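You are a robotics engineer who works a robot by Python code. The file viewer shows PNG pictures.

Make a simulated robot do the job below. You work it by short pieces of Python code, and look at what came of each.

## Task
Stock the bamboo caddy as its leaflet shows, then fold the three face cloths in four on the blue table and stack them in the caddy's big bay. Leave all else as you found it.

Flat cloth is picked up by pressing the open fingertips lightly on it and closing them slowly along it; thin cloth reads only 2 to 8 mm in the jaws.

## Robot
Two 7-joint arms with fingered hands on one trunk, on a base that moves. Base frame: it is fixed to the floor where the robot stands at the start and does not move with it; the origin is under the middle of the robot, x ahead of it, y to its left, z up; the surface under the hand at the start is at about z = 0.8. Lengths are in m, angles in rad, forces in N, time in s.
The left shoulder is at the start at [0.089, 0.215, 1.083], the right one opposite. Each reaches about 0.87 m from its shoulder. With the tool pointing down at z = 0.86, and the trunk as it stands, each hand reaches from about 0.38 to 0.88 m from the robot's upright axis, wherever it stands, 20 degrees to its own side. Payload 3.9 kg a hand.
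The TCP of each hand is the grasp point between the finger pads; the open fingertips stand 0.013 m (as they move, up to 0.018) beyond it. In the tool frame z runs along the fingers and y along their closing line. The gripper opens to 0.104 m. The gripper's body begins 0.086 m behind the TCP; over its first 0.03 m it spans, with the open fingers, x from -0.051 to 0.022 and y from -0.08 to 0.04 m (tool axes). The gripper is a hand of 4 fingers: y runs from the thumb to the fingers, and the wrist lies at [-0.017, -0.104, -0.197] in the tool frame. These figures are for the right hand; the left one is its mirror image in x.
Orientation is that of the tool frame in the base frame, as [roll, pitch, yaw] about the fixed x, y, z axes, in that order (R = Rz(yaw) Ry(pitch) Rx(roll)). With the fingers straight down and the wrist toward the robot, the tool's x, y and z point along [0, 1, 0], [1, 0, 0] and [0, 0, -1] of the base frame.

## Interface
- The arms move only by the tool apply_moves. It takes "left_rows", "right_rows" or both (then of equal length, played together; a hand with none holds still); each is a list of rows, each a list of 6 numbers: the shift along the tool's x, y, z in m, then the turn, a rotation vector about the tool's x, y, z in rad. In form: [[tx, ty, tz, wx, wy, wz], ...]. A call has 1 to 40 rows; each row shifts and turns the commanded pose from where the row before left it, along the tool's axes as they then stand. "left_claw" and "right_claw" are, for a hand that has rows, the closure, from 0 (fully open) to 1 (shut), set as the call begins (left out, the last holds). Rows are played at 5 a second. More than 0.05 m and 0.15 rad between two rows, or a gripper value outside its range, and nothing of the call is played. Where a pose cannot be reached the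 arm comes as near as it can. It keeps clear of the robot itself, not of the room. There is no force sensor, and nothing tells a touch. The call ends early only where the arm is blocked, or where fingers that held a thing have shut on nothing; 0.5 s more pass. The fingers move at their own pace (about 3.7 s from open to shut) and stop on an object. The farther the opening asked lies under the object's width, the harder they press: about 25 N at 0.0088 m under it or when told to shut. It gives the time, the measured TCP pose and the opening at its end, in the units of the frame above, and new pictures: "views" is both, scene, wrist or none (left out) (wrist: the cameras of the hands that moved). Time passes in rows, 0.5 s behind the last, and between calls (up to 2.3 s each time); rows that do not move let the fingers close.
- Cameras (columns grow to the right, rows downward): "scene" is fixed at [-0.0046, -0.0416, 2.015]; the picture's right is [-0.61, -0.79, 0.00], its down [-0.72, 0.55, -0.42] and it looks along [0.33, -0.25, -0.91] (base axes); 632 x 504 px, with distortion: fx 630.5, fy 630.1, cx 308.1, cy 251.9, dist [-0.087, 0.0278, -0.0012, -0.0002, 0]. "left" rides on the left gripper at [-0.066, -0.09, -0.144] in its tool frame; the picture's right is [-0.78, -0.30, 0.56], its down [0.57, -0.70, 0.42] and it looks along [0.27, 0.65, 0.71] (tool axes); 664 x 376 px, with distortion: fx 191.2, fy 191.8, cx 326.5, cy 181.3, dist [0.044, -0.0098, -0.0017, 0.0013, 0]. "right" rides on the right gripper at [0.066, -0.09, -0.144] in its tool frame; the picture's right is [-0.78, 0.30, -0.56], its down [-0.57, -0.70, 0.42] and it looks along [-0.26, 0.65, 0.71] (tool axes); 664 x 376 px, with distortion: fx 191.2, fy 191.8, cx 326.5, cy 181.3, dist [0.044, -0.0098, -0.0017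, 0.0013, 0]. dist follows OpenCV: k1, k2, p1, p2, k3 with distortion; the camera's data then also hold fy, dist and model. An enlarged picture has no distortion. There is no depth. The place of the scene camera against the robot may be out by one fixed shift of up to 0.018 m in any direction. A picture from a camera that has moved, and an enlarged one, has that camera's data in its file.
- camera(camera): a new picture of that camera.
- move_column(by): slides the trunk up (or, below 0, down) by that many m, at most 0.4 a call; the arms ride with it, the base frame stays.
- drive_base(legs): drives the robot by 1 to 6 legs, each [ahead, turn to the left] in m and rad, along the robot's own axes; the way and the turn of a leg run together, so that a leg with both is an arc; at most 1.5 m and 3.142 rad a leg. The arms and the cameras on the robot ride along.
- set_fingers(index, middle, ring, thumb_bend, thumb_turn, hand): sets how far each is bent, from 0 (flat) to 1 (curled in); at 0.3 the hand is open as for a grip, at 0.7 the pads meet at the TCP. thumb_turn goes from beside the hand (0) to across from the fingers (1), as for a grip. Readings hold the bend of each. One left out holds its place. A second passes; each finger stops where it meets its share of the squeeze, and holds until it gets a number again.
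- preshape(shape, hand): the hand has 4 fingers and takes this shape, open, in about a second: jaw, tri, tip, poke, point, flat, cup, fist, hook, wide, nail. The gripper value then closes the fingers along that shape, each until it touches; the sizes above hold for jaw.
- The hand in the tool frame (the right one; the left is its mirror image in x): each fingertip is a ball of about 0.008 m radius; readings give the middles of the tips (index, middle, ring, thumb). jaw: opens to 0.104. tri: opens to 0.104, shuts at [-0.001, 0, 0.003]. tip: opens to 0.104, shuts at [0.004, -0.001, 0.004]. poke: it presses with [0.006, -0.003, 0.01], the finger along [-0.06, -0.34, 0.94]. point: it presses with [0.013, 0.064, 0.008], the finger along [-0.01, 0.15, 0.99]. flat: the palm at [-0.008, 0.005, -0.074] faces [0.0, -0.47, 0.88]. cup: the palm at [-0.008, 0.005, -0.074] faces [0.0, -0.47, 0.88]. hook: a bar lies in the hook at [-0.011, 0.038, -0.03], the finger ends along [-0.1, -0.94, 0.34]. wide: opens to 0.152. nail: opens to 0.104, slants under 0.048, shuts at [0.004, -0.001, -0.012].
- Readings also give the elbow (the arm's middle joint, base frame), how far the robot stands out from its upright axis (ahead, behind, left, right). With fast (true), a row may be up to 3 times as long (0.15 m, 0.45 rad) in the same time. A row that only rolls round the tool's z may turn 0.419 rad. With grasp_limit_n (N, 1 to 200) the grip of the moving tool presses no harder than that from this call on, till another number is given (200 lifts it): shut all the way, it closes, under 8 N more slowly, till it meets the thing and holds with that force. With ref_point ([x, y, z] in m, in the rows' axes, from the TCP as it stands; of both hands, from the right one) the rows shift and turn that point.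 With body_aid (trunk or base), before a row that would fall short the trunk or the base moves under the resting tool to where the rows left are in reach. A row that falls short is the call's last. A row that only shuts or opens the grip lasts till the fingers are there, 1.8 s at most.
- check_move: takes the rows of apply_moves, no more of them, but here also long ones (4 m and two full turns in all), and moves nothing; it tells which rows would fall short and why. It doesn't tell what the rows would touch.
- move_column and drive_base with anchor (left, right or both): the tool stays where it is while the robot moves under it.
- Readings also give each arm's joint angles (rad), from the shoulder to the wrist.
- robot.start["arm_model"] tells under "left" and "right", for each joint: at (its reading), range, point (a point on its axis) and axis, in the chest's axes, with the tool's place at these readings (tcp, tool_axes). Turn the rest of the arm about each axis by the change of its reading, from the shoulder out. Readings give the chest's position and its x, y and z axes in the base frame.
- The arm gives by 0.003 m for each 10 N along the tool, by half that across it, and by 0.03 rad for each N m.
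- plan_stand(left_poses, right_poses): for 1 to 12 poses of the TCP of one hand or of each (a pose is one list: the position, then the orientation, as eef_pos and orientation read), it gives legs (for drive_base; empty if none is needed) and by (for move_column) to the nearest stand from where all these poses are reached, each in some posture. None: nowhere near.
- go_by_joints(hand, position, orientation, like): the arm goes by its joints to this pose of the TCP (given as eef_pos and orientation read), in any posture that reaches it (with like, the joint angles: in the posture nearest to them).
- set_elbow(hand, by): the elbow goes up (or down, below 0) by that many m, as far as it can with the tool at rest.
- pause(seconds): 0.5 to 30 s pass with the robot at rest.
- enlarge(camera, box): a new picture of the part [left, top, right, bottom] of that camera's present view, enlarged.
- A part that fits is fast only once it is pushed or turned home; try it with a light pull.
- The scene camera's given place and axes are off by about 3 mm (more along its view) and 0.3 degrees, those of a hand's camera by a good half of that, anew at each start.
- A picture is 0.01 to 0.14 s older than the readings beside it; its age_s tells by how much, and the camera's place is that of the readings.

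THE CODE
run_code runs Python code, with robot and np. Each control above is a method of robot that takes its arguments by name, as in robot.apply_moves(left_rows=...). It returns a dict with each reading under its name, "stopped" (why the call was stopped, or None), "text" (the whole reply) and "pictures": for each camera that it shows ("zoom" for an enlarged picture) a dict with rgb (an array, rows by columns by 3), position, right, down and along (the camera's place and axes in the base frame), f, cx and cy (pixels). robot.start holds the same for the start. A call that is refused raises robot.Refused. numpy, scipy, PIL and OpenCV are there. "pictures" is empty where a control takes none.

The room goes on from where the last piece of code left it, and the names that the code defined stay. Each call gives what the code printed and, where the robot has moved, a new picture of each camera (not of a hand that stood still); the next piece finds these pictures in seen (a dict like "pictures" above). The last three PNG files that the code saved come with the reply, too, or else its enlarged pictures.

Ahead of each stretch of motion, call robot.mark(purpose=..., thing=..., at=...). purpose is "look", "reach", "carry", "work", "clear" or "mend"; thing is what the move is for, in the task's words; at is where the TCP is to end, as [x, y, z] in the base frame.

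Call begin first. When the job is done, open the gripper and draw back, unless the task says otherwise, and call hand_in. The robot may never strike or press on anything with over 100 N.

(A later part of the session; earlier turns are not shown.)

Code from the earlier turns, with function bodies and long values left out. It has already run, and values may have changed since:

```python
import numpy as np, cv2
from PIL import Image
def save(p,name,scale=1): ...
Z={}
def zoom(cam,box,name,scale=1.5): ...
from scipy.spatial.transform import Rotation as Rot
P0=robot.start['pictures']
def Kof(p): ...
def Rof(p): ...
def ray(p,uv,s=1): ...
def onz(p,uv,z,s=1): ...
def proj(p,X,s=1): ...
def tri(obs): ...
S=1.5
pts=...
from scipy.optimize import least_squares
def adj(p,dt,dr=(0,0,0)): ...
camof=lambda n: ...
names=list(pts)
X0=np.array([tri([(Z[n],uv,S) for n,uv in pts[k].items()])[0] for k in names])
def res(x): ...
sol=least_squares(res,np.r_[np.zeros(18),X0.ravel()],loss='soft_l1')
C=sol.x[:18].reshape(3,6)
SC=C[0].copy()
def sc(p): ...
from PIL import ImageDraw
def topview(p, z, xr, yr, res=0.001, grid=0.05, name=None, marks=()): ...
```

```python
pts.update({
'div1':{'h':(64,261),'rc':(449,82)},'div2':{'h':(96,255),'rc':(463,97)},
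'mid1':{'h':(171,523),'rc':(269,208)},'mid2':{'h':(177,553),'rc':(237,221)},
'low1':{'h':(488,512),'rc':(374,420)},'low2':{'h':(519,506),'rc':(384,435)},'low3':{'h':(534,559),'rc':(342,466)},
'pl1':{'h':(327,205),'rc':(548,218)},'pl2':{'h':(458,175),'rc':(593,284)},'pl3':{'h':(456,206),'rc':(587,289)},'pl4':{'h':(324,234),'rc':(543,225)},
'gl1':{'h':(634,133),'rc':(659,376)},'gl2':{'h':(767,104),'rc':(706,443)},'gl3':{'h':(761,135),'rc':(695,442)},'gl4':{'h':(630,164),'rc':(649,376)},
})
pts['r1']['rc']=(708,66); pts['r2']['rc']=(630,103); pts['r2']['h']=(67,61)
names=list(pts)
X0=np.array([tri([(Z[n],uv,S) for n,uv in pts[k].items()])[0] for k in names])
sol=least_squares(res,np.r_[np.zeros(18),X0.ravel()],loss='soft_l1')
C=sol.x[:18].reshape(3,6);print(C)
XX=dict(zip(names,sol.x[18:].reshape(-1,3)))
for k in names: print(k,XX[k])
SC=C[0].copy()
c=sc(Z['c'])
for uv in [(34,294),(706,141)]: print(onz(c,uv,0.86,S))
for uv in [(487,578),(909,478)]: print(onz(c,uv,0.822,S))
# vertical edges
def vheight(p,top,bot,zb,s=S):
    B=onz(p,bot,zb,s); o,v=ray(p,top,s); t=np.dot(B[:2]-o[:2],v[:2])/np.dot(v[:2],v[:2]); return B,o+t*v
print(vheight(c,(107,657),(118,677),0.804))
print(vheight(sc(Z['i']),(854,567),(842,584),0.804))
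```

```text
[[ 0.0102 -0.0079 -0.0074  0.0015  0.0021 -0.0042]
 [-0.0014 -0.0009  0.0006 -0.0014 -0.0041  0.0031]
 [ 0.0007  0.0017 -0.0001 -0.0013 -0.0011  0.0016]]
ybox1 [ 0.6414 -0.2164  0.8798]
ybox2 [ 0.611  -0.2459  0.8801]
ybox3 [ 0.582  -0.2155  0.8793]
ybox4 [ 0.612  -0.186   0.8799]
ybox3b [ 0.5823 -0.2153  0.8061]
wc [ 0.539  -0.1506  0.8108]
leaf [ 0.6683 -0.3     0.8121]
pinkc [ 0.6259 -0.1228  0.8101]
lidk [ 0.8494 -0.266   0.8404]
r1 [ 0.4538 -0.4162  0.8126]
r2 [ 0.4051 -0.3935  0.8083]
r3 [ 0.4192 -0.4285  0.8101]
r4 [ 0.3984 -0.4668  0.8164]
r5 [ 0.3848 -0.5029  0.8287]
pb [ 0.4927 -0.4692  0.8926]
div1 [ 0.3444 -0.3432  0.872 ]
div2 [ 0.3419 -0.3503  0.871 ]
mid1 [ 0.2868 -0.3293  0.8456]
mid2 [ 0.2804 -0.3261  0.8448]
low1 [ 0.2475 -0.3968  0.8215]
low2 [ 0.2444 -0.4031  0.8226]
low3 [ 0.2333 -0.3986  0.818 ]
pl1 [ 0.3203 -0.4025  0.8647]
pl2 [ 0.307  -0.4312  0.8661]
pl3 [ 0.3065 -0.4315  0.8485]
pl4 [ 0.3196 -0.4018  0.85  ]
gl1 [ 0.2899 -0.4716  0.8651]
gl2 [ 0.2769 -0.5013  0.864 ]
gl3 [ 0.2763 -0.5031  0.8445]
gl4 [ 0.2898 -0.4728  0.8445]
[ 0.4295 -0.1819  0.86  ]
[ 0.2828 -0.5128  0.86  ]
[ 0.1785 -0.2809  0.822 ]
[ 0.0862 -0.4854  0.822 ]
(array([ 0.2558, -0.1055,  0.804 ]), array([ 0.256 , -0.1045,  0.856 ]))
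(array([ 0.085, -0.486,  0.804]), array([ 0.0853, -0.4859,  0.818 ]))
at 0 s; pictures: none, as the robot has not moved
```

```python
TH=np.radians(-23.9)
V=np.array([np.cos(TH),np.sin(TH),0]); U=np.array([np.sin(TH),-np.cos(TH),0]); ZZ=np.array([0,0,1.])
def T(X): X=np.array(X,float); return np.stack([X@U,X@V,X[...,2]],-1)
def B(u,v,z): return u*U+v*V+z*ZZ
def m(p,uv,z,s=S): return T(onz(p,uv,z,s))
i_=sc(Z['i']); c=sc(Z['c']); h=sc(Z['h'])
print('jar cell',[m(i_,uv,0.821) for uv in [(158,305),(466,233),(570,540),(253,616)]])
print('blue cell',[m(i_,uv,0.821) for uv in [(483,174),(668,128),(731,308),(543,351)]])
print('yel cell',[m(i_,uv,0.821) for uv in [(560,401),(746,357),(811,540),(621,588)]])
print('dish cell',[m(i_,uv,0.821) for uv in [(110,260),(235,682)]],[m(c,uv,0.865) for uv in [(398,226),(488,560)]],m(c,(487,577),0.821))
print('big',[m(c,uv,0.865) for uv in [(53,305),(384,228),(468,549),(122,633)]])
print('mid',[m(h,uv,0.845) for uv in [(171,523),(177,553),(947,341)]],m(i_,(635,74),0.845))
print('rear in',[m(h,uv,0.865) for uv in [(96,255),(800,88)]])
rc=adj(Z['rc'],C[1,:3],C[1,3:]); rb=adj(Z['rb'],C[1,:3],C[1,3:])
print('rack',[m(rc,uv,0.811) for uv in [(708,66),(630,103),(842,409),(897,335)]])
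print('rack holes',[m(rc,uv,0.811) for uv in [(695,117),(736,176),(670,117),(721,117)]], m(rc,(784,216),0.829))
d=sc(Z['d'])
print('rack sc',[m(d,uv,0.811) for uv in [(54,422),(83,538),(127,466),(229,445),(89,470),(165,462)]],m(d,(318,408),0.829),m(d,(298,410),0.829),m(d,(338,406),0.829))
print(vheight(d,(318,408),(315,428),0.811))
print('ledge',[m(rc,uv,0.84) for uv in [(278,211),(284,220),(467,132),(471,139)]],[m(rc,uv,0.84) for uv in [(731,521),(750,533),(760,545)]])
print('labels',[T(XX[k]) for k in ['pl1','pl2','gl1','gl2']])
for k in ['ybox1','ybox2','ybox3','ybox4','pb','lidk','leaf']: print(k,T(XX[k]))
print('green',tri([(d,(733,365),S),(rb,(605,557),S)]),m(d,(733,365),0.893))
print('red',m(rb,(661,434),0.893))
print('bottle dia',m(d,(65,250),0.87),m(d,(136,250),0.87),m(d,(74,200),0.893),m(d,(129,200),0.893))
g=sc(Z['g']); print('jar',vheight(g,(325,266),(287,500),0.805),[m(g,uv,0.9) for uv in [(178,262),(471,268),(318,152),(332,380)]])
print('table',m(g,(412,159),0.805),m(g,(660,755),0.805),m(sc(Z['f']),(190,733),0.805),m(sc(Z['f']),(940,553),0.805))
p=sc(P0['scene']); print('leaflet',m(p,(398,170),0.81,1),m(p,(213,196),0.81,1))
```

```text
jar cell [array([0.2695, 0.374 , 0.821 ]), array([0.3461, 0.3738, 0.821 ]), array([0.3466, 0.2961, 0.821 ]), array([0.2696, 0.2963, 0.821 ])]
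blue cell [array([0.3547, 0.3871, 0.821 ]), array([0.4017, 0.3877, 0.821 ]), array([0.4016, 0.3409, 0.821 ]), array([0.3548, 0.3413, 0.821 ])]
yel cell [array([0.3549, 0.3287, 0.821 ]), array([0.4011, 0.3285, 0.821 ]), array([0.4012, 0.2827, 0.821 ]), array([0.3545, 0.2823, 0.821 ])]
dish cell [array([0.2616, 0.3875, 0.821 ]), array([0.2611, 0.2824, 0.821 ])] [array([0.1831, 0.4564, 0.865 ]), array([0.1822, 0.2763, 0.865 ])] [0.1848 0.2777 0.821 ]
big [array([0.0009, 0.4562, 0.865 ]), array([0.1757, 0.457 , 0.865 ]), array([0.1741, 0.2839, 0.865 ]), array([0.0015, 0.2839, 0.865 ])]
mid [array([0.1853, 0.3952, 0.845 ]), array([0.1848, 0.3879, 0.845 ]), array([0.3742, 0.3954, 0.845 ])] [0.3912 0.3951 0.845 ]
rear in [array([0.1826, 0.4565, 0.865 ]), array([0.3548, 0.458 , 0.865 ])]
rack [array([0.1955, 0.5844, 0.811 ]), array([0.1956, 0.5288, 0.811 ]), array([0.4086, 0.5264, 0.811 ]), array([0.41 , 0.582, 0.811])]
rack holes [array([0.2213, 0.5563, 0.811 ]), array([0.2659, 0.5557, 0.811 ]), array([0.2139, 0.5434, 0.811 ]), array([0.2294, 0.5706, 0.811 ])] [0.302  0.5568 0.829 ]
rack sc [array([0.1968, 0.5842, 0.811 ]), array([0.1955, 0.5289, 0.811 ]), array([0.2218, 0.5567, 0.811 ]), array([0.2664, 0.556 , 0.811 ]), array([0.2057, 0.5587, 0.811 ]), array([0.2379, 0.5547, 0.811 ])] [0.304  0.5557 0.829 ] [0.2956 0.5568 0.829 ] [0.3124 0.5546 0.829 ]
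(array([ 0.3842, -0.5029,  0.811 ]), array([ 0.3845, -0.5026,  0.8302]))
ledge [array([0.1847, 0.397 , 0.84  ]), array([0.1885, 0.397 , 0.84  ]), array([0.1844, 0.4538, 0.84  ]), array([0.1879, 0.4536, 0.84  ])] [array([0.3836, 0.4518, 0.84  ]), array([0.3933, 0.4548, 0.84  ]), array([0.4   , 0.4552, 0.84  ])]
labels [array([0.2382, 0.4559, 0.8647]), array([0.2699, 0.4554, 0.8661]), array([0.3137, 0.4561, 0.8651]), array([0.3462, 0.4563, 0.864 ])]
ybox1 [-0.062   0.6741  0.8798]
ybox2 [-0.0227  0.6582  0.8801]
ybox3 [-0.0388  0.6194  0.8793]
ybox4 [-0.0779  0.6349  0.8799]
pb [0.2294 0.6406 0.8926]
lidk [-0.1009  0.8843  0.8404]
leaf [0.0035 0.7326 0.8121]
green (array([ 0.2804, -0.6272,  0.8847]), [0.0009, 0.0009]) [0.4566 0.5059 0.893 ]
red [0.457  0.5734 0.893 ]
bottle dia [0.213  0.6326 0.87  ] [0.2416 0.6256 0.87  ] [0.2188 0.6421 0.893 ] [0.2408 0.6368 0.893 ]
jar (array([ 0.6252, -0.8366,  0.805 ]), array([ 0.6281, -0.8343,  0.8926])) [array([0.4707, 0.9161, 0.9   ]), array([0.5396, 0.8973, 0.9   ]), array([0.5144, 0.9409, 0.9   ]), array([0.4961, 0.8725, 0.9   ])]
table [0.5786 1.0112 0.805 ] [0.579  0.8111 0.805 ] [-0.3996  0.2386  0.805 ] [0.1314 0.2344 0.805 ]
leaflet [0.416  0.7063 0.81  ] [0.0038 0.7385 0.81  ]
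at 0 s; pictures: none, as the robot has not moved
```

```python
AM=robot.start['arm_model']
def fk(side,q,pts=False):
    a=AM[side]; R=np.eye(3); t=np.zeros(3); Ps=[];As=[]
    for i in range(7):
        ax=np.array(a['axis'][i]); ax=ax/np.linalg.norm(ax); p=np.array(a['point'][i])
        Ps.append(R@p+t); As.append(R@ax)
        Ri=Rot.from_rotvec(ax*(q[i]-a['at'][i])).as_matrix()
        t=R@(p-Ri@p)+t; R=R@Ri
    X=R@np.array(a['tcp'])+t; Rt=R@np.array(a['tool_axes']).T
    return (X,Rt,np.array(Ps),np.array(As)) if pts else (X,Rt)
def ik(side,X,R,q0,iters=150,mid=0.02):
    q=np.array(q0,float); rg=np.array(AM[side]['range']); 
    for it in range(iters):
        x,r,Ps,As=fk(side,q,True)
        e=np.r_[X-x,0.3*Rot.from_matrix(R@r.T).as_rotvec()]
        J=np.r_[np.cross(As,x-Ps).T,0.3*As.T]
        Jp=J.T@np.linalg.inv(J@J.T+1e-4*np.eye(6))
        s=(q-rg.mean(1))/(0.5*(rg[:,1]-rg[:,0]))
        dq=Jp@e
        if it<iters-15: dq+=(np.eye(7)-Jp@J)@(-mid*5*s**5)
        n=np.abs(dq).max()
        if n>0.2: dq*=0.2/n
        q=np.clip(q+dq,rg[:,0]+0.02,rg[:,1]-0.02)
    x,r,Ps,As=fk(side,q,True)
    return q,np.linalg.norm(X-x)+0.3*np.linalg.norm(Rot.from_matrix(R@r.T).as_rotvec()),Ps
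def Rt(psi,tilt=0,roll=0):
    # psi: direction of tool y, deg left of table v; tilt>0: fingers point forward (along tool y); roll about tool y
    a=TH+np.radians(psi); y=np.array([np.cos(a),np.sin(a),0]); z=np.array([0,0,-1.]); x=np.cross(y,z)
    return np.stack([x,y,z],1)@Rot.from_rotvec([-np.radians(tilt),0,0]).as_matrix()@Rot.from_rotvec([0,np.radians(roll),0]).as_matrix()
print(Rt(23.9,20))
poses={'rackpick':((0.303,0.5555,0.825),-80),'rackplace':((0.292,0.426,0.855),-80),'or':((0.317,0.64,0.885),0),'orp':((0.21,0.426,0.89),0),'red':((0.457,0.573,0.885),0),'redp':((0.3735,0.426,0.89),0),
'blue':((0.55,0.607,0.87),-30),'bluep':((0.378,0.364,0.875),-90),'yel':((-0.05,0.647,0.87),-22),'yelp':((0.378,0.3055,0.875),-90),'dish':((0.09,0.655,0.82),-29),'dishp':((0.256,0.335,0.83),-90),'soap':((-0.117,0.742,0.82),80),'soapp':((0.222,0.335,0.835),0)}
q0=robot.start['right_joint angles']
for dz in (0,0.1,0.2,0.3):
    print('dz',dz)
    for k,(p,psi) in poses.items():
        q,e,Ps=ik('right',B(*p)-np.array([0,0,1.0572+dz]),Rt(psi),q0,80)
        print('  ',k,np.round(q,2),round(e,4),'elbow',np.round(T(Ps[3]+[0,0,1.0572+dz]),2))
print('leaflet top',tri([(sc(P0['scene']),(396,36),1),(P0['right'],(528,153),1)]))
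```

```text
[[ 0.      0.9397  0.342 ]
 [ 1.      0.      0.    ]
 [ 0.      0.342  -0.9397]]
dz 0
   rackpick [-0.5   1.74  0.22  2.24  1.13 -1.74  2.44] 0.0 elbow [0.44 0.27 1.11]
   rackplace [-1.05  1.37  0.79  2.49  1.03 -1.99  2.47] 0.142 elbow [0.47 0.16 1.07]
   or [-0.41  1.21  0.56  2.07  1.   -1.31  0.6 ] 0.0 elbow [0.45 0.22 0.97]
   orp [-0.61  0.31  0.45  2.49  0.44 -1.9   0.5 ] 0.3819 elbow [0.32 0.05 0.82]
   red [-0.51  0.92  0.93  1.99  1.08 -1.44  0.14] 0.0 elbow [0.43 0.16 0.92]
   redp [-0.69  0.46  1.11  2.49  1.08 -1.63  0.2 ] 0.0816 elbow [0.37 0.04 0.87]
   blue [-0.43  1.03  0.8   1.71  0.79 -1.38  0.53] 0.0 elbow [0.44 0.19 0.94]
   bluep [-1.13  0.89  0.91  2.49  0.82 -1.99  2.17] 0.1651 elbow [0.45 0.04 1.01]
   yel [-1.13  2.55  1.07  1.85  1.31 -1.24  2.02] 0.1204 elbow [0.27 0.38 1.2 ]
   yelp [-0.42  0.03  0.62  2.49 -0.43 -1.99  0.99] 0.1383 elbow [0.24 0.07 0.78]
   dish [ 0.73  1.37 -0.9   2.09  0.77 -1.59  1.83] 0.0 elbow [0.36 0.38 1.03]
   dishp [-1.13  1.12  0.54  2.49  0.75 -1.99  2.72] 0.3096 elbow [0.47 0.09 1.04]
   soap [ 1.06  0.74 -0.7   1.11  1.49 -1.19 -0.59] 0.0 elbow [0.19 0.45 0.99]
   soapp [-1.13 -0.13 -0.28  2.49 -0.12 -1.27  0.01] 0.409 elbow [ 0.2 -0.1  0.9]
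dz 0.1
   rackpick [-0.2   1.29 -0.21  2.13  0.66 -1.85  2.33] 0.0 elbow [0.43 0.26 1.07]
   rackplace [-0.68  1.14  0.07  2.49  0.49 -1.99  2.38] 0.044 elbow [0.45 0.16 1.07]
   or [-0.38  1.04  0.35  2.02  0.78 -1.16  0.58] 0.0 elbow [0.43 0.2  1.03]
   orp [-0.73  0.11  0.13  2.49  0.07 -1.52  0.29] 0.2391 elbow [ 0.27 -0.    0.92]
   red [-0.46  0.73  0.77  1.95  0.9  -1.29  0.04] 0.0 elbow [0.4  0.14 0.97]
   redp [-0.64  0.18  0.84  2.49  0.74 -1.49 -0.03] 0.0407 elbow [0.3  0.02 0.92]
   blue [-0.38  0.86  0.67  1.65  0.63 -1.22  0.49] 0.0 elbow [0.41 0.18 0.99]
   bluep [-0.35 -0.12  0.49  2.49 -0.61 -1.95  1.1 ] 0.0 elbow [0.18 0.08 0.88]
   yel [ 0.9   0.95 -1.1   1.86  0.61 -1.65  1.85] 0.0 elbow [0.26 0.43 1.07]
   yelp [-0.53 -0.34  0.46  2.49 -0.64 -1.8   1.03] 0.1041 elbow [0.14 0.02 0.9 ]
   dish [ 0.43  1.08 -0.75  1.92  0.43 -1.56  1.74] 0.0 elbow [0.34 0.36 1.03]
   dishp [-0.65 -0.25 -0.13  2.49 -0.92 -1.89  1.48] 0.0007 elbow [ 0.15 -0.01  0.91]
   soap [ 0.97  0.6  -0.69  0.94  1.42 -1.08 -0.74] 0.0 elbow [0.16 0.44 1.05]
   soapp [-1.13  0.03 -0.13  2.49 -0.06 -0.97  0.23] 0.1786 elbow [ 0.24 -0.1   1.01]
dz 0.2
   rackpick [-0.16  0.49 -0.02  1.8  -0.14 -1.79  1.81] 0.0 elbow [0.31 0.19 1.  ]
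   rackplace [-0.48  0.05  0.06  2.19 -0.55 -1.76  1.55] 0.0 elbow [0.23 0.05 0.99]
   or [-0.34  0.88  0.17  1.87  0.59 -0.99  0.54] 0.0 elbow [0.41 0.19 1.08]
   orp [-0.84  0.31 -0.01  2.49 -0.01 -1.11  0.52] 0.0293 elbow [ 0.32 -0.01  1.06]
   red [-0.43  0.61  0.63  1.81  0.79 -1.1  -0.05] 0.0 elbow [0.38 0.13 1.05]
   redp [-0.68  0.05  0.65  2.38  0.59 -1.22 -0.16] 0.0 elbow [0.26 0.   1.02]
   blue [-0.31  0.74  0.55  1.49  0.52 -1.01  0.46] 0.0 elbow [0.39 0.18 1.06]
   bluep [-0.61 -0.06  0.3   2.31 -0.49 -1.71  1.45] 0.0 elbow [0.22 0.01 1.  ]
   yel [ 0.6   0.68 -0.91  1.63  0.24 -1.57  1.7 ] 0.0 elbow [0.23 0.38 1.08]
   yelp [-0.86 -0.14  0.21  2.43 -0.49 -1.59  1.49] 0.0 elbow [ 0.2  -0.05  1.04]
   dish [ 0.24  0.73 -0.6   1.65  0.09 -1.42  1.58] 0.0 elbow [0.3  0.31 1.04]
   dishp [-0.74 -0.1  -0.16  2.26 -0.73 -1.73  1.8 ] 0.0 elbow [ 0.2  -0.02  1.02]
   soap [ 1.05  0.39 -0.76  0.45  1.58 -0.93 -1.08] 0.0059 elbow [0.1  0.43 1.15]
   soapp [-1.13  0.15 -0.15  2.48 -0.17 -0.71  0.46] 0.0509 elbow [ 0.28 -0.09  1.11]
dz 0.3
   rackpick [-0.11  0.3   0.03  1.47 -0.33 -1.51  1.81] 0.0 elbow [0.26 0.18 1.08]
   rackplace [-0.5   0.09  0.    1.91 -0.53 -1.53  1.75] 0.0 elbow [0.24 0.05 1.09]
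   or [-0.26  0.72  0.06  1.62  0.46 -0.8   0.46] 0.0 elbow [0.37 0.19 1.14]
   orp [-0.81  0.32 -0.1   2.22 -0.13 -0.83  0.63] 0.0 elbow [ 0.32 -0.01  1.15]
   red [-0.4   0.58  0.48  1.58  0.76 -0.85 -0.12] 0.0 elbow [0.36 0.14 1.13]
   redp [-0.72  0.08  0.49  2.12  0.54 -0.92 -0.19] 0.0 elbow [ 0.27 -0.    1.13]
   blue [-0.21  0.67  0.45  1.21  0.45 -0.77  0.43] 0.0 elbow [0.36 0.2  1.14]
   bluep [-0.65 -0.    0.21  2.03 -0.47 -1.49  1.68] 0.0 elbow [0.23 0.01 1.11]
   yel [ 0.45  0.44 -0.8   1.31 -0.02 -1.35  1.63] 0.0 elbow [0.2  0.33 1.12]
   yelp [-0.86 -0.06  0.14  2.13 -0.5  -1.39  1.73] 0.0 elbow [ 0.22 -0.05  1.14]
   dish [ 0.2   0.48 -0.53  1.3  -0.14 -1.17  1.55] 0.0 elbow [0.25 0.28 1.1 ]
   dishp [-0.7  -0.02 -0.16  1.95 -0.65 -1.55  2.02] 0.0 elbow [ 0.22 -0.01  1.12]
   soap [ 0.88  0.35 -0.79  0.52  1.56 -0.77 -1.11] 0.0589 elbow [0.11 0.4  1.2 ]
   soapp [-1.05  0.13 -0.15  2.12 -0.28 -0.51  0.58] 0.0 elbow [ 0.27 -0.08  1.19]
leaflet top (array([ 0.6164, -0.7379,  1.0627]), [0.0022, 0.0022])
at 0 s; pictures: none, as the robot has not moved
```

```python
def draw(p,name,polys=(),pts_=(),s=1.5,cols=None):
    im=Image.fromarray(p['rgb']); im=im.resize((int(im.width*s),int(im.height*s)),Image.LANCZOS); D=ImageDraw.Draw(im)
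    cl=cols or [(255,0,0),(0,255,0),(0,255,255),(255,0,255),(255,255,0),(255,255,255)]
    for i,pl in enumerate(polys):
        pl=np.array(pl); dense=np.concatenate([np.linspace(a,b,8) for a,b in zip(pl[:-1],pl[1:])])
        u=proj(p,dense,s)
        for a,b in zip(u[:-1],u[1:]):
            if np.abs(np.r_[a,b]).max()<4000: D.line([tuple(a),tuple(b)],fill=cl[i%len(cl)],width=1)
    for X in pts_:
        u=proj(p,X,s)[0]; D.ellipse([u[0]-2,u[1]-2,u[0]+2,u[1]+2],outline=(255,255,0))
    im.save(name)
def circ(c,r,n=36,R=np.eye(3)): a=np.linspace(0,2*np.pi,n+1); return np.array(c)+r*np.stack([np.cos(a),np.sin(a),0*a],1)@R.T
p=zoom('scene',[130,330,560,504],'j')
draw(sc(p),'j.png',[circ((0,0,0.2),0.24),circ((0,0,0.2),0.3)],s=2)
zoom('scene',[420,320,560,430],'k')
def pose(X,R): return list(map(float,np.r_[X,Rot.from_matrix(R).as_euler('xyz')]))
print(robot.plan_stand(right_poses=[pose(B(0.505,0.907,0.88),Rt(0)),pose(B(0.308,0.335,0.88),Rt(0))])['text'])
print(robot.plan_stand(right_poses=[pose(B(0.505,0.907,0.88),Rt(0))])['text'])
print(robot.plan_stand(right_poses=[pose(B(-0.1,0.884,0.83),Rt(0))])['text'])
```

```text
legs: [[0.0, -0.983], [0.2704, 0.0], [0.0, 0.983]]
by: 0.2
legs: [[0.0, -0.983], [0.2704, 0.0], [0.0, 0.983]]
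by: 0.0
legs: [[0.225, 0.0]]
by: 0.0
at 0 s; pictures: scene, j.png, k.png
```

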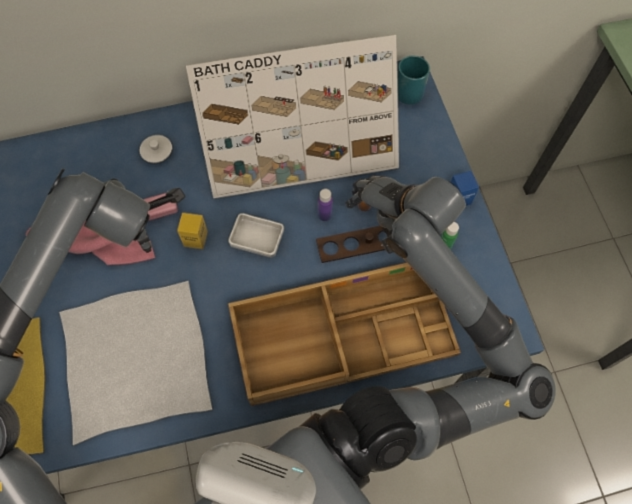

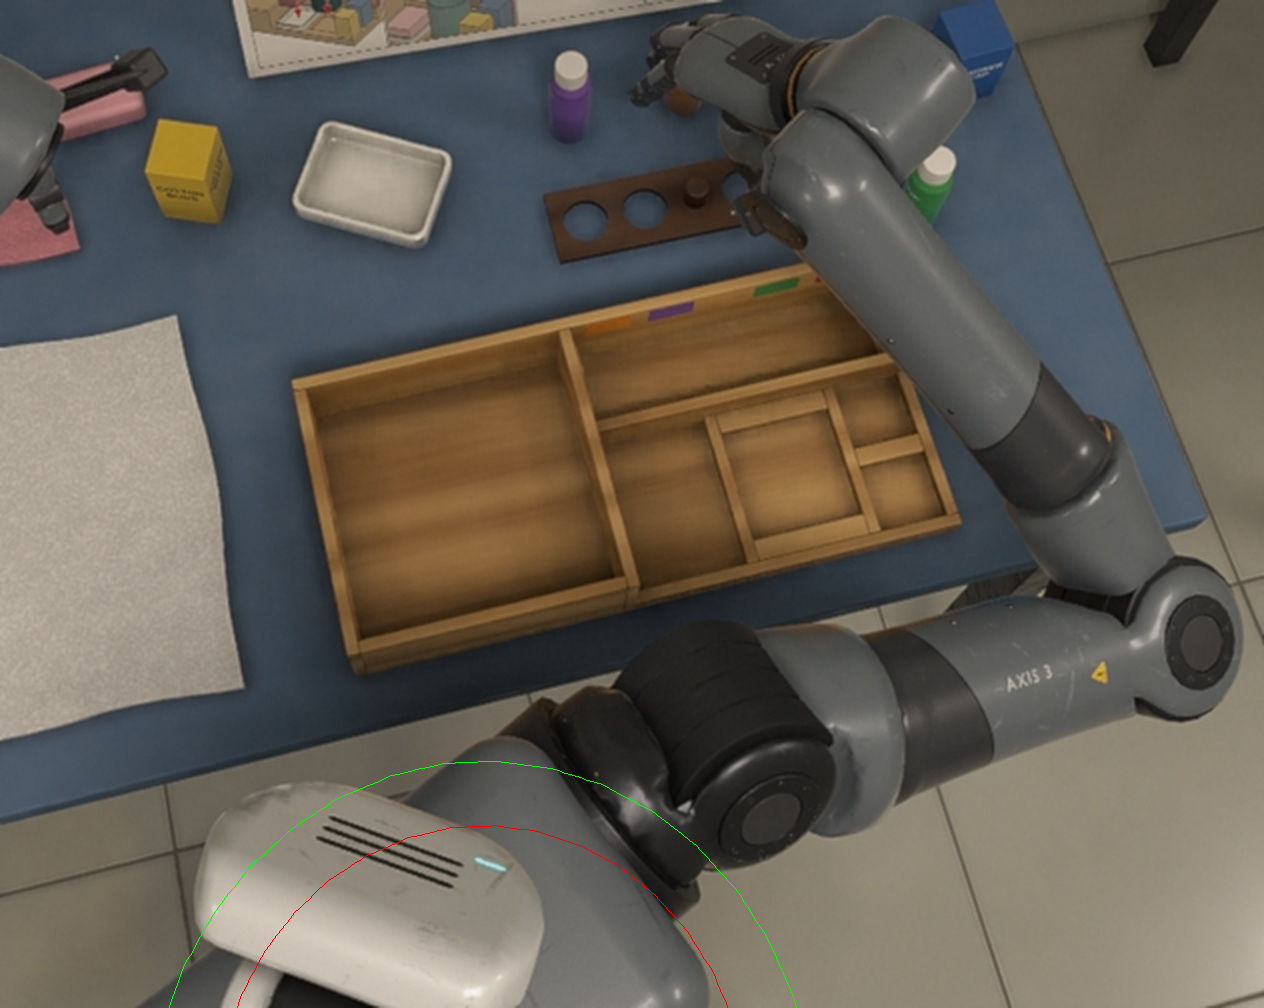

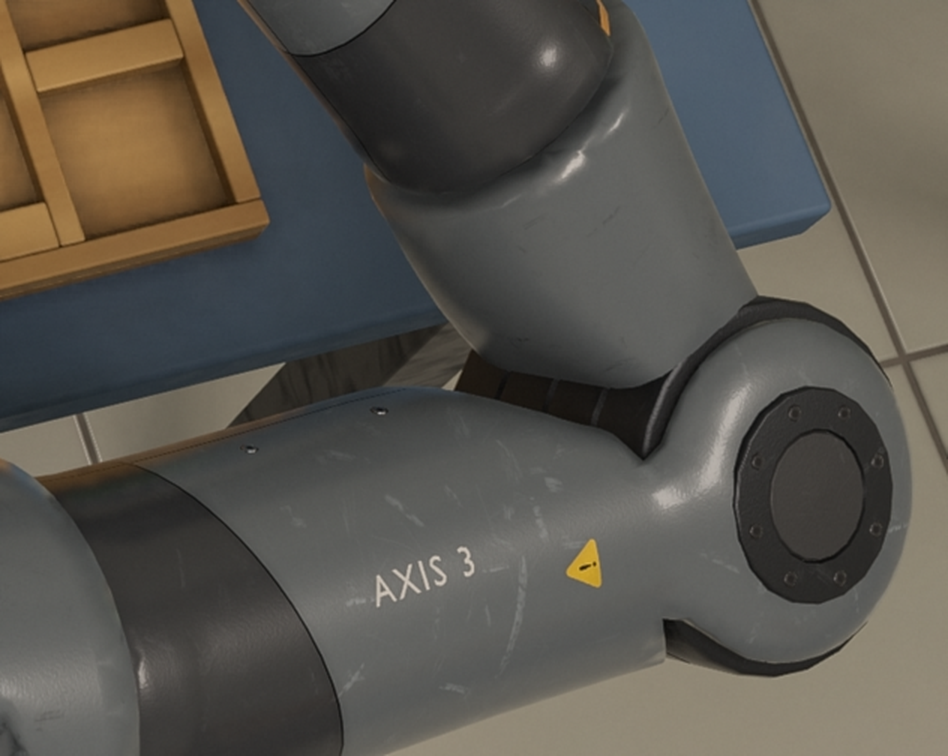

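```python
k=sc(Z['k'])
for uv in [(283,365),(440,328),(383,385)]: print([m(k,uv,z) for z in (0,0.2,0.4)])
def chest(u,v,hd,dz):
    return B(u,v,1.0572+dz),Rot.from_euler('z',TH+np.radians(hd)).as_matrix()
def ikw(side,X,R,st,q0=None,it=80):
    c,Rc=chest(*st)
    q0=q0 if q0 is not None else [0.0,0.6,0.0,1.7,0.3,-1.2,0.4] if side=='right' else [0.0,0.6,0.0,1.7,-0.3,1.2,-0.4]
    q,e,Ps=ik(side,Rc.T@(X-c),Rc.T@R,q0,it)
    return q,e,T(Ps@Rc.T+c)
RP={'rackpick':((0.303,0.5555,0.825),-75),'rackplace':((0.292,0.426,0.855),-75),'pu':((0.229,0.64,0.885),0),'orp':((0.21,0.426,0.89),0),'red':((0.457,0.573,0.885),0),'redp':((0.3735,0.426,0.89),0),
'blue':((0.55,0.607,0.87),-30),'bluep':((0.378,0.364,0.875),-90),'yelp':((0.378,0.3055,0.875),-90),'dish':((0.09,0.655,0.82),-29),'dishp':((0.256,0.335,0.83),-90),'soapp':((0.222,0.335,0.835),0)}
LP={'yel':((-0.05,0.647,0.87),-22),'yelp':((0.378,0.3055,0.875),-90),'dish':((0.09,0.655,0.82),-29),'dishp':((0.256,0.335,0.83),-90),'soap':((-0.117,0.742,0.82),-85),'soapp':((0.222,0.335,0.835),0),'lid':((-0.1,0.884,0.83),0),'jarp':((0.308,0.335,0.89),-30),'jarp0':((0.308,0.335,0.89),0)}
for dz in (0.05,0.15):
    print('dz',dz)
    for side,PP in(('right',RP),('left',LP)):
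        for k,(p,psi) in PP.items():
            q,e,Ps=ikw(side,B(*p),Rt(psi),(0,0,-18,dz))
            print('  ',side,k,np.round(q,2),round(e,3),'elbow',np.round(Ps[3],2))
```

```text
[array([0.6443, 0.3771, 0.    ]), array([0.5844, 0.3421, 0.2   ]), array([0.5245, 0.307 , 0.4   ])]
[array([0.7258, 0.3762, 0.    ]), array([0.6577, 0.3412, 0.2   ]), array([0.5897, 0.3063, 0.4   ])]
[array([0.6886, 0.3561, 0.    ]), array([0.6243, 0.3231, 0.2   ]), array([0.56  , 0.2902, 0.4   ])]
dz 0.05
   right rackpick [ 0.63 -0.1  -0.33  1.37 -0.52 -1.86  1.33] 0.0 elbow [0.23 0.2  0.89]
   right rackplace [ 0.24 -0.27 -0.37  1.89 -0.88 -1.96  1.04] 0.0 elbow [0.17 0.11 0.84]
   right pu [ 0.9   0.38 -0.67  1.52  0.54 -1.38  0.58] 0.0 elbow [0.36 0.23 0.96]
   right orp [ 0.44  0.64 -0.66  2.39  0.42 -1.68  0.79] 0.0 elbow [0.42 0.1  0.9 ]
   right red [ 0.68  0.75 -0.36  1.6   0.84 -1.31  0.19] 0.0 elbow [0.45 0.14 0.97]
   right redp [ 0.24  0.97 -0.25  2.3   0.81 -1.4   0.51] 0.0 elbow [0.48 0.01 0.95]
   right blue [ 0.8   0.58 -0.28  1.21  0.44 -1.3   0.47] 0.0 elbow [0.42 0.19 0.97]
   right bluep [ 0.23 -0.3  -0.14  2.02 -1.01 -1.98  0.94] 0.0 elbow [0.17 0.11 0.85]
   right yelp [ 0.06 -0.31 -0.21  2.22 -1.06 -1.97  0.87] 0.0 elbow [0.16 0.07 0.84]
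   right dish [ 1.06  0.01 -0.97  1.11  0.26 -1.48  1.32] 0.0 elbow [0.25 0.27 0.97]
   right dishp [-0.12 -0.37 -0.58  2.04 -1.15 -1.99  1.23] 0.0 elbow [0.12 0.03 0.84]
   right soapp [-0.21  0.12 -0.59  2.49 -0.14 -1.67  0.17] 0.031 elbow [ 0.24 -0.04  0.82]
   left yel [ 0.41  0.83 -0.36  2.    0.62 -1.41  0.61] 0.0 elbow [-0.33  0.33  0.94]
   left yelp [ 1.21  0.18 -1.21  1.75  0.9  -1.14  0.52] 0.0 elbow [-0.07  0.4   1.02]
   left dish [ 0.57  0.38 -0.47  1.68  0.33 -1.38  0.47] 0.0 elbow [-0.2   0.34  0.89]
   left dishp [ 0.96  0.55 -1.22  2.13  0.82 -1.12  0.45] 0.0 elbow [-0.19  0.41  0.98]
   left soap [ 1.11  1.   -1.32  0.64 -0.75  1.21  1.58] 0.0 elbow [-0.29  0.42  1.07]
   left soapp [-0.04 -0.38 -0.85  2.08  2.24  1.84 -2.48] 0.0 elbow [-0.07  0.11  0.85]
   left lid [ 1.18  0.42 -0.31  0.37  0.41 -0.93  0.38] 0.0 elbow [-0.14  0.43  1.05]
   left jarp [ 0.66 -0.19 -1.05  1.8  -0.08 -1.9   1.03] 0.0 elbow [-0.04  0.27  0.89]
   left jarp0 [ 0.51 -0.38 -0.72  1.73  2.47  1.99 -2.26] 0.065 elbow [-0.02  0.22  0.88]
dz 0.15
   right rackpick [ 0.54 -0.02 -0.47  1.24 -0.4  -1.69  1.53] 0.0 elbow [0.25 0.17 0.97]
   right rackplace [ 0.09 -0.12 -0.47  1.79 -0.74 -1.8   1.28] 0.0 elbow [0.2  0.06 0.93]
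   right pu [ 0.76  0.3  -0.69  1.39  0.4  -1.19  0.53] 0.0 elbow [0.34 0.2  1.02]
   right orp [ 0.14  0.42 -0.67  2.24  0.1  -1.48  0.55] 0.0 elbow [0.35 0.03 0.94]
   right red [ 0.55  0.61 -0.35  1.48  0.7  -1.16  0.1 ] 0.0 elbow [0.42 0.13 1.02]
   right redp [ 0.07  0.71 -0.3   2.18  0.54 -1.29  0.33] 0.0 elbow [ 0.42 -0.01  0.99]
   right blue [ 0.72  0.48 -0.29  1.06  0.35 -1.09  0.46] 0.0 elbow [0.4  0.18 1.04]
   right bluep [ 0.02 -0.16 -0.25  1.94 -0.83 -1.83  1.22] 0.0 elbow [0.19 0.05 0.92]
   right yelp [-0.18 -0.15 -0.3   2.13 -0.86 -1.81  1.17] 0.0 elbow [ 0.18 -0.01  0.92]
   right dish [ 0.98 -0.07 -1.06  0.87  0.19 -1.25  1.38] 0.0 elbow [0.23 0.25 1.05]
   right dishp [-0.23 -0.22 -0.6   1.91 -0.97 -1.84  1.5 ] 0.0 elbow [ 0.15 -0.01  0.93]
   right soapp [-0.28  0.45 -0.66  2.38 -0.08 -1.28  0.42] 0.0 elbow [ 0.32 -0.1   0.94]
   left yel [ 0.25  0.56 -0.31  1.86  0.37 -1.28  0.43] 0.0 elbow [-0.29  0.28  0.97]
   left yelp [ 0.97  0.1  -1.28  1.62  0.7  -1.05  0.41] 0.0 elbow [-0.07  0.36  1.05]
   left dish [ 0.45  0.26 -0.46  1.49  0.2  -1.16  0.4 ] 0.0 elbow [-0.19  0.3   0.96]
   left dishp [ 0.75  0.47 -1.29  1.96  0.63 -0.99  0.33] 0.0 elbow [-0.2   0.37  1.02]
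   left soap [ 1.04  0.73 -1.56  0.25 -0.46  1.2   1.34] 0.0 elbow [-0.23  0.42  1.11]
   left soapp [-0.14 -0.27 -0.83  1.94  2.31  1.61 -2.32] 0.0 elbow [-0.1   0.09  0.93]
   left lid [ 1.22  0.41 -1.66  0.2   1.63 -0.58  0.5 ] 0.022 elbow [-0.13  0.42  1.12]
   left jarp [ 0.41 -0.17 -1.12  1.68 -0.27 -1.64  1.  ] 0.0 elbow [-0.08  0.22  0.95]
   left jarp0 [ 0.32 -0.38 -0.81  1.64  2.48  1.84 -2.14] 0.005 elbow [-0.04  0.18  0.96]
at 0 s; pictures: none, as the robot has not moved
```

```python
ql=robot.start['left_joint angles']; qr=robot.start['right_joint angles']
Xl=np.array(robot.start['left_eef_pos']); Xr=np.array(robot.start['right_eef_pos'])
q=ql
for hd in (24,10,-4,-18):
    q,e,Ps=ikw('left',Xl,Rt(23.9),(0,0,hd,0.15),q); print(hd,np.round(q,2),round(e,3),np.round(Ps[3],2))
for k,(p,psi) in LP.items():
    q2,e,Ps=ikw('left',B(*p),Rt(psi),(0,0,-18,0.15),[0.6,0.6,-0.8,1.8,-2.3,1.3,-2.3])
    q3,e3,Ps3=ikw('left',B(*p),Rt(psi),(0,0,-18,0.15),[0.3,0.5,-0.4,1.8,0.3,-1.3,0.4])
    print('  ',k,np.round(q2,2),round(e,3),'elbow',np.round(Ps[3],2),'|',np.round(q3,2),round(e3,3))
q3,e3,Ps3=ikw('left',B(0.222,0.335,0.835),Rt(180),(0,0,-18,0.15),[1.3,0.9,-1.2,1.8,1.3,-0.7,-1.4]);print(q3,e3,Ps3[3])
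q3,e3,Ps3=ikw('left',B(0.222,0.335,0.835),Rt(180),(0,0,-18,0.15),[1.3,0.9,-1.2,1.8,-1.8,0.7,1.7]);print(q3,e3,Ps3[3])
```

```text
24 [ 1.86  0.49 -1.6   1.31 -1.81  1.17 -1.83] 0.0 [-0.35  0.25  1.32]
10 [ 1.83  0.85 -1.66  1.59 -1.85  1.22 -1.69] 0.0 [-0.37  0.28  1.33]
-4 [ 1.75  1.24 -1.64  1.83 -1.92  1.3  -1.62] 0.0 [-0.39  0.31  1.33]
-18 [ 1.57  1.66 -1.51  2.05 -1.96  1.36 -1.62] 0.0 [-0.4   0.32  1.31]
   yel [ 0.98  1.29 -1.22  1.65 -2.09  0.74 -2.39] 0.0 elbow [-0.37  0.38  1.19] | [ 0.27  0.64 -0.36  1.87  0.41 -1.25  0.5 ] 0.0
   yelp [ 1.59  0.17 -1.67  1.3  -1.67  0.55 -2.86] 0.0 elbow [-0.03  0.4   1.21] | [ 0.92  0.07 -1.24  1.61  0.67 -1.08  0.36] 0.0
   dish [ 1.25  0.86 -1.54  1.31 -2.08  0.64 -2.3 ] 0.0 elbow [-0.24  0.43  1.18] | [ 0.5   0.4  -0.6   1.52  0.3  -1.12  0.54] 0.0
   dishp [ 1.72  0.42 -1.97  1.65 -1.88  0.27 -2.53] 0.0 elbow [-0.09  0.43  1.26] | [ 0.51  0.32 -1.1   1.93  0.55 -1.16  0.1 ] 0.0
   soap [ 1.27  0.44 -0.76  0.05 -1.34  1.38 -2.98] 0.764 elbow [-0.13  0.43  1.16] | [ 0.85  0.66 -0.39  0.72  1.45 -1.32 -1.31] 0.0
   soapp [ 1.73  0.13 -1.82  1.65 -2.05  1.4  -0.81] 0.0 elbow [-0.01  0.39  1.24] | [ 0.05 -0.17 -1.1   1.68 -0.68 -1.72  1.29] 0.0
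   lid [ 1.07  0.44  0.36  0.25 -2.84  0.76 -2.97] 0.187 elbow [-0.18  0.43  1.13] | [ 1.21  0.42 -1.66  0.2   1.64 -0.58  0.5 ] 0.022
   jarp [ 1.76  0.18 -1.67  1.59 -2.13  1.19 -1.37] 0.0 elbow [-0.02  0.39  1.26] | [ 0.6  -0.04 -1.21  1.73 -0.06 -1.68  1.2 ] 0.0
   jarp0 [ 1.84 -0.   -1.71  1.36 -1.89  1.41 -1.01] 0.0 elbow [0.03 0.36 1.26] | [ 0.55 -0.27 -1.17  1.48 -0.27 -1.92  1.54] 0.0
[ 1.1821  0.31   -1.3249  1.498   1.857  -1.4035 -1.5167] 4.127418921452887e-16 [-0.1029  0.4114  1.1134]
[ 1.2578  0.2851 -1.5418  1.1206 -1.0807  1.3542  1.2301] 3.7121603903751403e-16 [-0.0894  0.4122  1.1266]
at 0 s; pictures: none, as the robot has not moved
```

```python
LAST=robot.start
def rep(r,sides=('left','right')):
    global LAST
    LAST=r
    print('t',r['time'],'stopped',r['stopped'],'base',r['robot x, y, heading'],'chest z',r['chest position'][2])
    for s in sides:
        X=np.array(r[s+'_eef_pos']); R=Rot.from_euler('xyz',r[s+'_orientation']).as_matrix()
        y=R[:,1]; psi=np.degrees(np.arctan2(-y@U,y@V)); 
        print(s,'uvz',T(X),'psi %.1f'%psi,'zaxis',T(R[:,2]),'w',r[s+'_gripper_width'],'q',np.round(r[s+'_joint angles'],2),'elbow',np.round(T(r[s+'_elbow']),2))
robot.mark(purpose='reach',thing='bottle rack',at=list(B(0.303,0.5555,0.825)))
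r=robot.move_column(by=0.15,anchor='both'); rep(r)
r=robot.drive_base(legs=[[0,-0.73]],anchor='both'); rep(r); print(r['text'])
print({a:b for a,b in r['pictures']['scene'].items() if a!='rgb'})
```

```text
t 2.7 stopped None base [0.0019, -0.0017, 0.002] chest z 1.2059
left uvz [-0.1389  0.5874  1.0385] psi 23.8 zaxis [-0.0022 -0.0049 -1.    ] w 0.1036 q [ 1.71  0.48 -1.39  1.32 -1.97  1.3  -1.88] elbow [-0.36  0.25  1.28]
right uvz [0.2943 0.5286 0.9489] psi 24.1 zaxis [-0.0081 -0.004  -1.    ] w 0.1036 q [-0.68  0.82  0.64  2.34  1.08 -1.2   0.06] elbow [0.43 0.11 1.06]
t 9.3 stopped None base [-0.0025, 0.0018, -0.715] chest z 1.2058
left uvz [-0.1453  0.5861  1.0388] psi 24.5 zaxis [-0.0003 -0.0041 -1.    ] w 0.1036 q [ 1.52  1.66 -1.44  2.04 -1.96  1.38 -1.63] elbow [-0.41  0.32  1.31]
right uvz [0.2889 0.5309 0.9491] psi 24.7 zaxis [-0.0102 -0.0065 -0.9999] w 0.1036 q [ 0.6   0.78 -0.56  1.92  0.96 -1.25  0.14] elbow [0.45 0.12 1.05]
time: 9.3
left_eef_pos: [0.5947, -0.1046, 1.0388]
left_orientation: [-3.138, -0.002, 1.581]
left_gripper_width: 0.1036
left_shape: jaw
left_bend: [0.3, 0.3, 0.3, 0.3, 0.98]
left_fingertips: [[-0.0118, 0.0588, 0.0026], [0.0113, 0.0599, 0.004], [0.0345, 0.0606, 0.0008], [0.0004, -0.0596, 0.0008]]
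left_joint angles: [1.518, 1.663, -1.445, 2.044, -1.958, 1.379, -1.634]
left_elbow: [0.453, 0.2439, 1.3058]
right_eef_pos: [0.3683, -0.4792, 0.9491]
right_orientation: [-3.14, -0.012, 1.585]
right_gripper_width: 0.1036
right_shape: jaw
right_bend: [0.3, 0.3, 0.3, 0.3, 0.98]
right_fingertips: [[0.0124, 0.0589, 0.0032], [-0.0113, 0.06, 0.004], [-0.0351, 0.0603, 0.0003], [0.0008, -0.0602, 0.0005]]
right_joint angles: [0.599, 0.778, -0.562, 1.925, 0.955, -1.246, 0.141]
right_elbow: [-0.0721, -0.4628, 1.0499]
trunk travel left (down, up): [-0.659, 0.281]
robot x, y, heading: [-0.0025, 0.0018, -0.715]
stands out: [0.68, 0.24, 0.56, 0.48]
chest position: [0.0001, 0.0001, 1.2058]
chest axes: [[0.7512, -0.6601, -0.0002], [0.6601, 0.7512, -0.0001], [0.0002, -0.0001, 1.0]]
{'position': array([-0.0046, -0.0416,  2.015 ]), 'right': array([-0.6074, -0.7944,  0.    ]), 'down': array([-0.7212,  0.5515, -0.4192]), 'along': array([ 0.333 , -0.2546, -0.9079]), 'f': 630.5, 'cx': 308.1, 'cy': 251.9, 'fy': 630.1, 'dist': array([-0.087 ,  0.0278, -0.0012, -0.0002,  0.    ]), 'model': 'radial', 'age_s': 0.039}
at 9 s; pictures: scene, right, left
```

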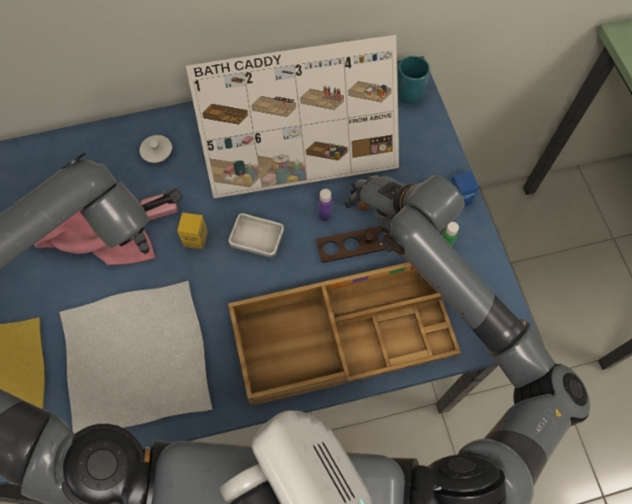

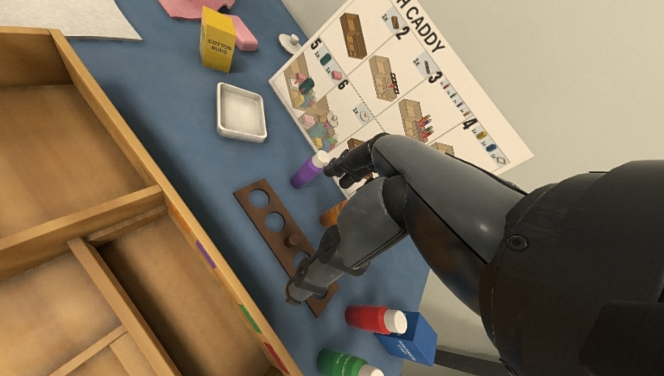

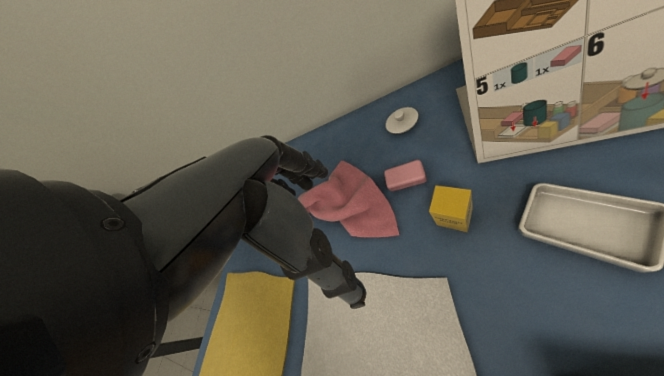

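```python
from scipy.spatial.transform import Slerp
def cur(side,r=None):
    r=r or LAST
    return np.array(r[side+'_eef_pos']),Rot.from_euler('xyz',r[side+'_orientation']).as_matrix()
def W(u,v,z,psi,tilt=0,roll=0,sp=0.04): return (B(u,v,z),Rt(psi,tilt,roll),sp)
def seg_t(a,b): return max(np.linalg.norm(b[0]-a[0])/b[2],np.linalg.norm(Rot.from_matrix(a[1].T@b[1]).as_rotvec())/0.135,1e-3)
def sample(start,wps,ts,win=2.0):
    P=[start[0]]+[w[0] for w in wps]; Rs=Rot.from_matrix([start[1]]+[w[1] for w in wps])
    t=np.r_[0,np.cumsum(ts)]; n=int(np.ceil(t[-1]+win-0.15)); n=max(n,1); t=t*max(n-win,1e-3)/t[-1] if n-win>t[-1] else t
    sl=Slerp(t,Rs); out=[]
    for i in range(1,n+1):
        tt=np.clip(np.linspace(i-win,i,9),0,t[-1]) if i<n else np.array([t[-1]])
        X=np.array([np.interp(tt,t,[p[k] for p in P]).mean() for k in range(3)])
        out.append((X,sl(tt).mean().as_matrix()))
    return out
def torows(start,ps):
    X,R=start[:2]; rows=[]
    for X2,R2 in ps:
        rows.append([float(a) for a in np.r_[R.T@(X2-X),Rot.from_matrix(R.T@R2).as_rotvec()]]); X,R=X2,R2
    return rows
def plan(left=None,right=None,win=2.0,sync=False):
    d={s:w for s,w in(('left',left),('right',right)) if w}
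    st={s:cur(s) for s in d}
    ts={s:[seg_t(a,b) for a,b in zip([st[s]]+d[s][:-1],d[s])] for s in d}
    if sync and len(d)==2:
        mx=np.maximum(ts['left'],ts['right']); ts={s:mx for s in d}
    rows={s:torows(st[s],sample(st[s],d[s],ts[s],win)) for s in d}
    n=max(len(v) for v in rows.values())
    return {s:v+[[0.]*6]*(n-len(v)) for s,v in rows.items()}
def go(left=None,right=None,lc=None,rc=None,lim=None,win=2.0,sync=False,check=True,dry=False,hold=0,**kw):
    rows=plan(left,right,win,sync)
    rows={s:v+[[0.]*6]*hold for s,v in rows.items()}
    n=len(next(iter(rows.values())))
    if check or dry:
        c=robot.check_move(**{s+'_rows':v[:40] for s,v in rows.items()})
        if dry or 'short' in c['text'] and 'no row' not in c['text'].lower() and 'none' not in c['text'].lower():
            print(n,'rows; CHECK:',c['text']); return None
    for i in range(0,n,40):
        a={s+'_rows':v[i:i+40] for s,v in rows.items()}
        if lc is not None: a['left_claw']=lc
        if rc is not None: a['right_claw']=rc
        if lim is not None: a['grasp_limit_n']=lim
        r=robot.apply_moves(**a,**kw)
        if r['stopped']: break
    print(n,'rows',end=' '); rep(r,tuple(rows)); return r
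def grip(side,c,n=1,lim=None):
    a={side+'_rows':[[0.]*6]*n,side+'_claw':c}
    if lim is not None: a['grasp_limit_n']=lim
    r=robot.apply_moves(**a); rep(r,(side,)); print(' tips',r[side+'_fingertips'],r[side+'_bend']); return r
go(right=[W(0.303,0.552,0.93,-75),W(0.303,0.555,0.89,-75)],dry=True)
```

```text
16 rows; CHECK: every row is in reach
right fingertips at the last pose, as now bent (base frame): [[0.387, -0.562, 0.887], [0.364, -0.56, 0.886], [0.34, -0.556, 0.89], [0.394, -0.443, 0.889]]
at 9 s; pictures: scene
```

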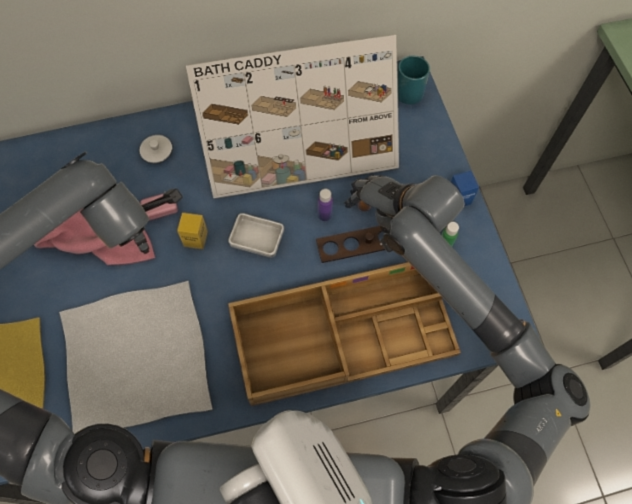

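```python
def go(left=None,right=None,lc=None,rc=None,lim=None,win=2.0,sync=False,dry=False,hold=0,force=False,**kw):
    rows=plan(left,right,win,sync)
    rows={s:v+[[0.]*6]*hold for s,v in rows.items()}
    n=len(next(iter(rows.values())))
    c=robot.check_move(**{s+'_rows':v[:40] for s,v in rows.items()})
    if dry or ('every row is in reach' not in c['text'] and not force):
        print(n,'rows; CHECK:',c['text'])
        if dry: return None
        raise RuntimeError('not in reach')
    for i in range(0,n,40):
        a={s+'_rows':v[i:i+40] for s,v in rows.items()}
        if lc is not None: a['left_claw']=lc
        if rc is not None: a['right_claw']=rc
        if lim is not None: a['grasp_limit_n']=lim
        r=robot.apply_moves(**a,**kw)
        if r['stopped']: break
    print(n,'rows',end=' '); rep(r,tuple(rows))
    if r['stopped']: raise RuntimeError(r['stopped'])
    return r
def claw(w): return float(np.clip(1-w/0.104,0,1))
r=robot.preshape(shape='tri',hand='right'); rep(r,('right',)); print(r['right_fingertips'],r['right_bend'])
r=go(right=[W(0.303,0.552,0.935,-70),W(0.303,0.555,0.875,-75)],rc=claw(0.042))
print(r['right_fingertips'],r['right_bend'])
```

```text
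t 10.2 stopped None base [-0.0025, 0.0018, -0.714] chest z 1.2059
right uvz [0.2884 0.531  0.949 ] psi 24.7 zaxis [-0.0102 -0.0065 -0.9999] w 0.104 q [ 0.6   0.78 -0.56  1.92  0.96 -1.25  0.14] elbow [0.45 0.12 1.05]
[[0.0124, 0.0589, 0.0032], [-0.0113, 0.06, 0.004], [-0.03, -0.0064, -0.0511], [0.0008, -0.0602, 0.0005]] [0.3, 0.3, 0.93, 0.3, 0.98]
16 rows t 13.9 stopped None base [-0.0025, 0.0018, -0.715] chest z 1.2055
right uvz [0.3035 0.5549 0.8758] psi -74.7 zaxis [-0.0005 -0.0043 -1.    ] w 0.041 q [ 0.7   0.29 -0.76  1.45  0.04 -1.89  1.72] elbow [0.33 0.19 1.01]
[[0.009, 0.0291, 0.0042], [-0.0108, 0.0285, 0.0048], [-0.0295, -0.007, -0.0537], [-0.0009, -0.0306, 0.0024]] [0.54, 0.54, 0.95, 0.55, 1.0]
at 14 s; pictures: scene, right
```

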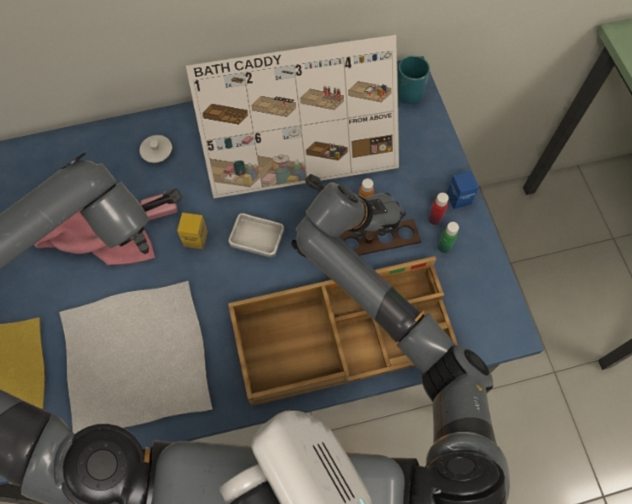

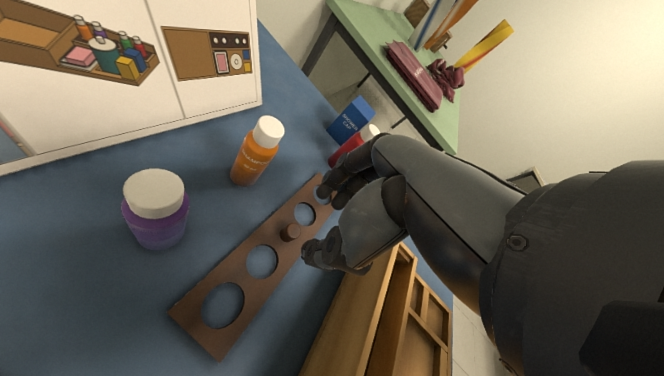

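```python
zoom('right',[150,150,400,376],'r1')
zoom('scene',[350,160,490,270],'m')
zoom('scene',[375,245,475,325],'n');
```

```text
at 14 s; pictures: r1.png, m.png, n.png
```

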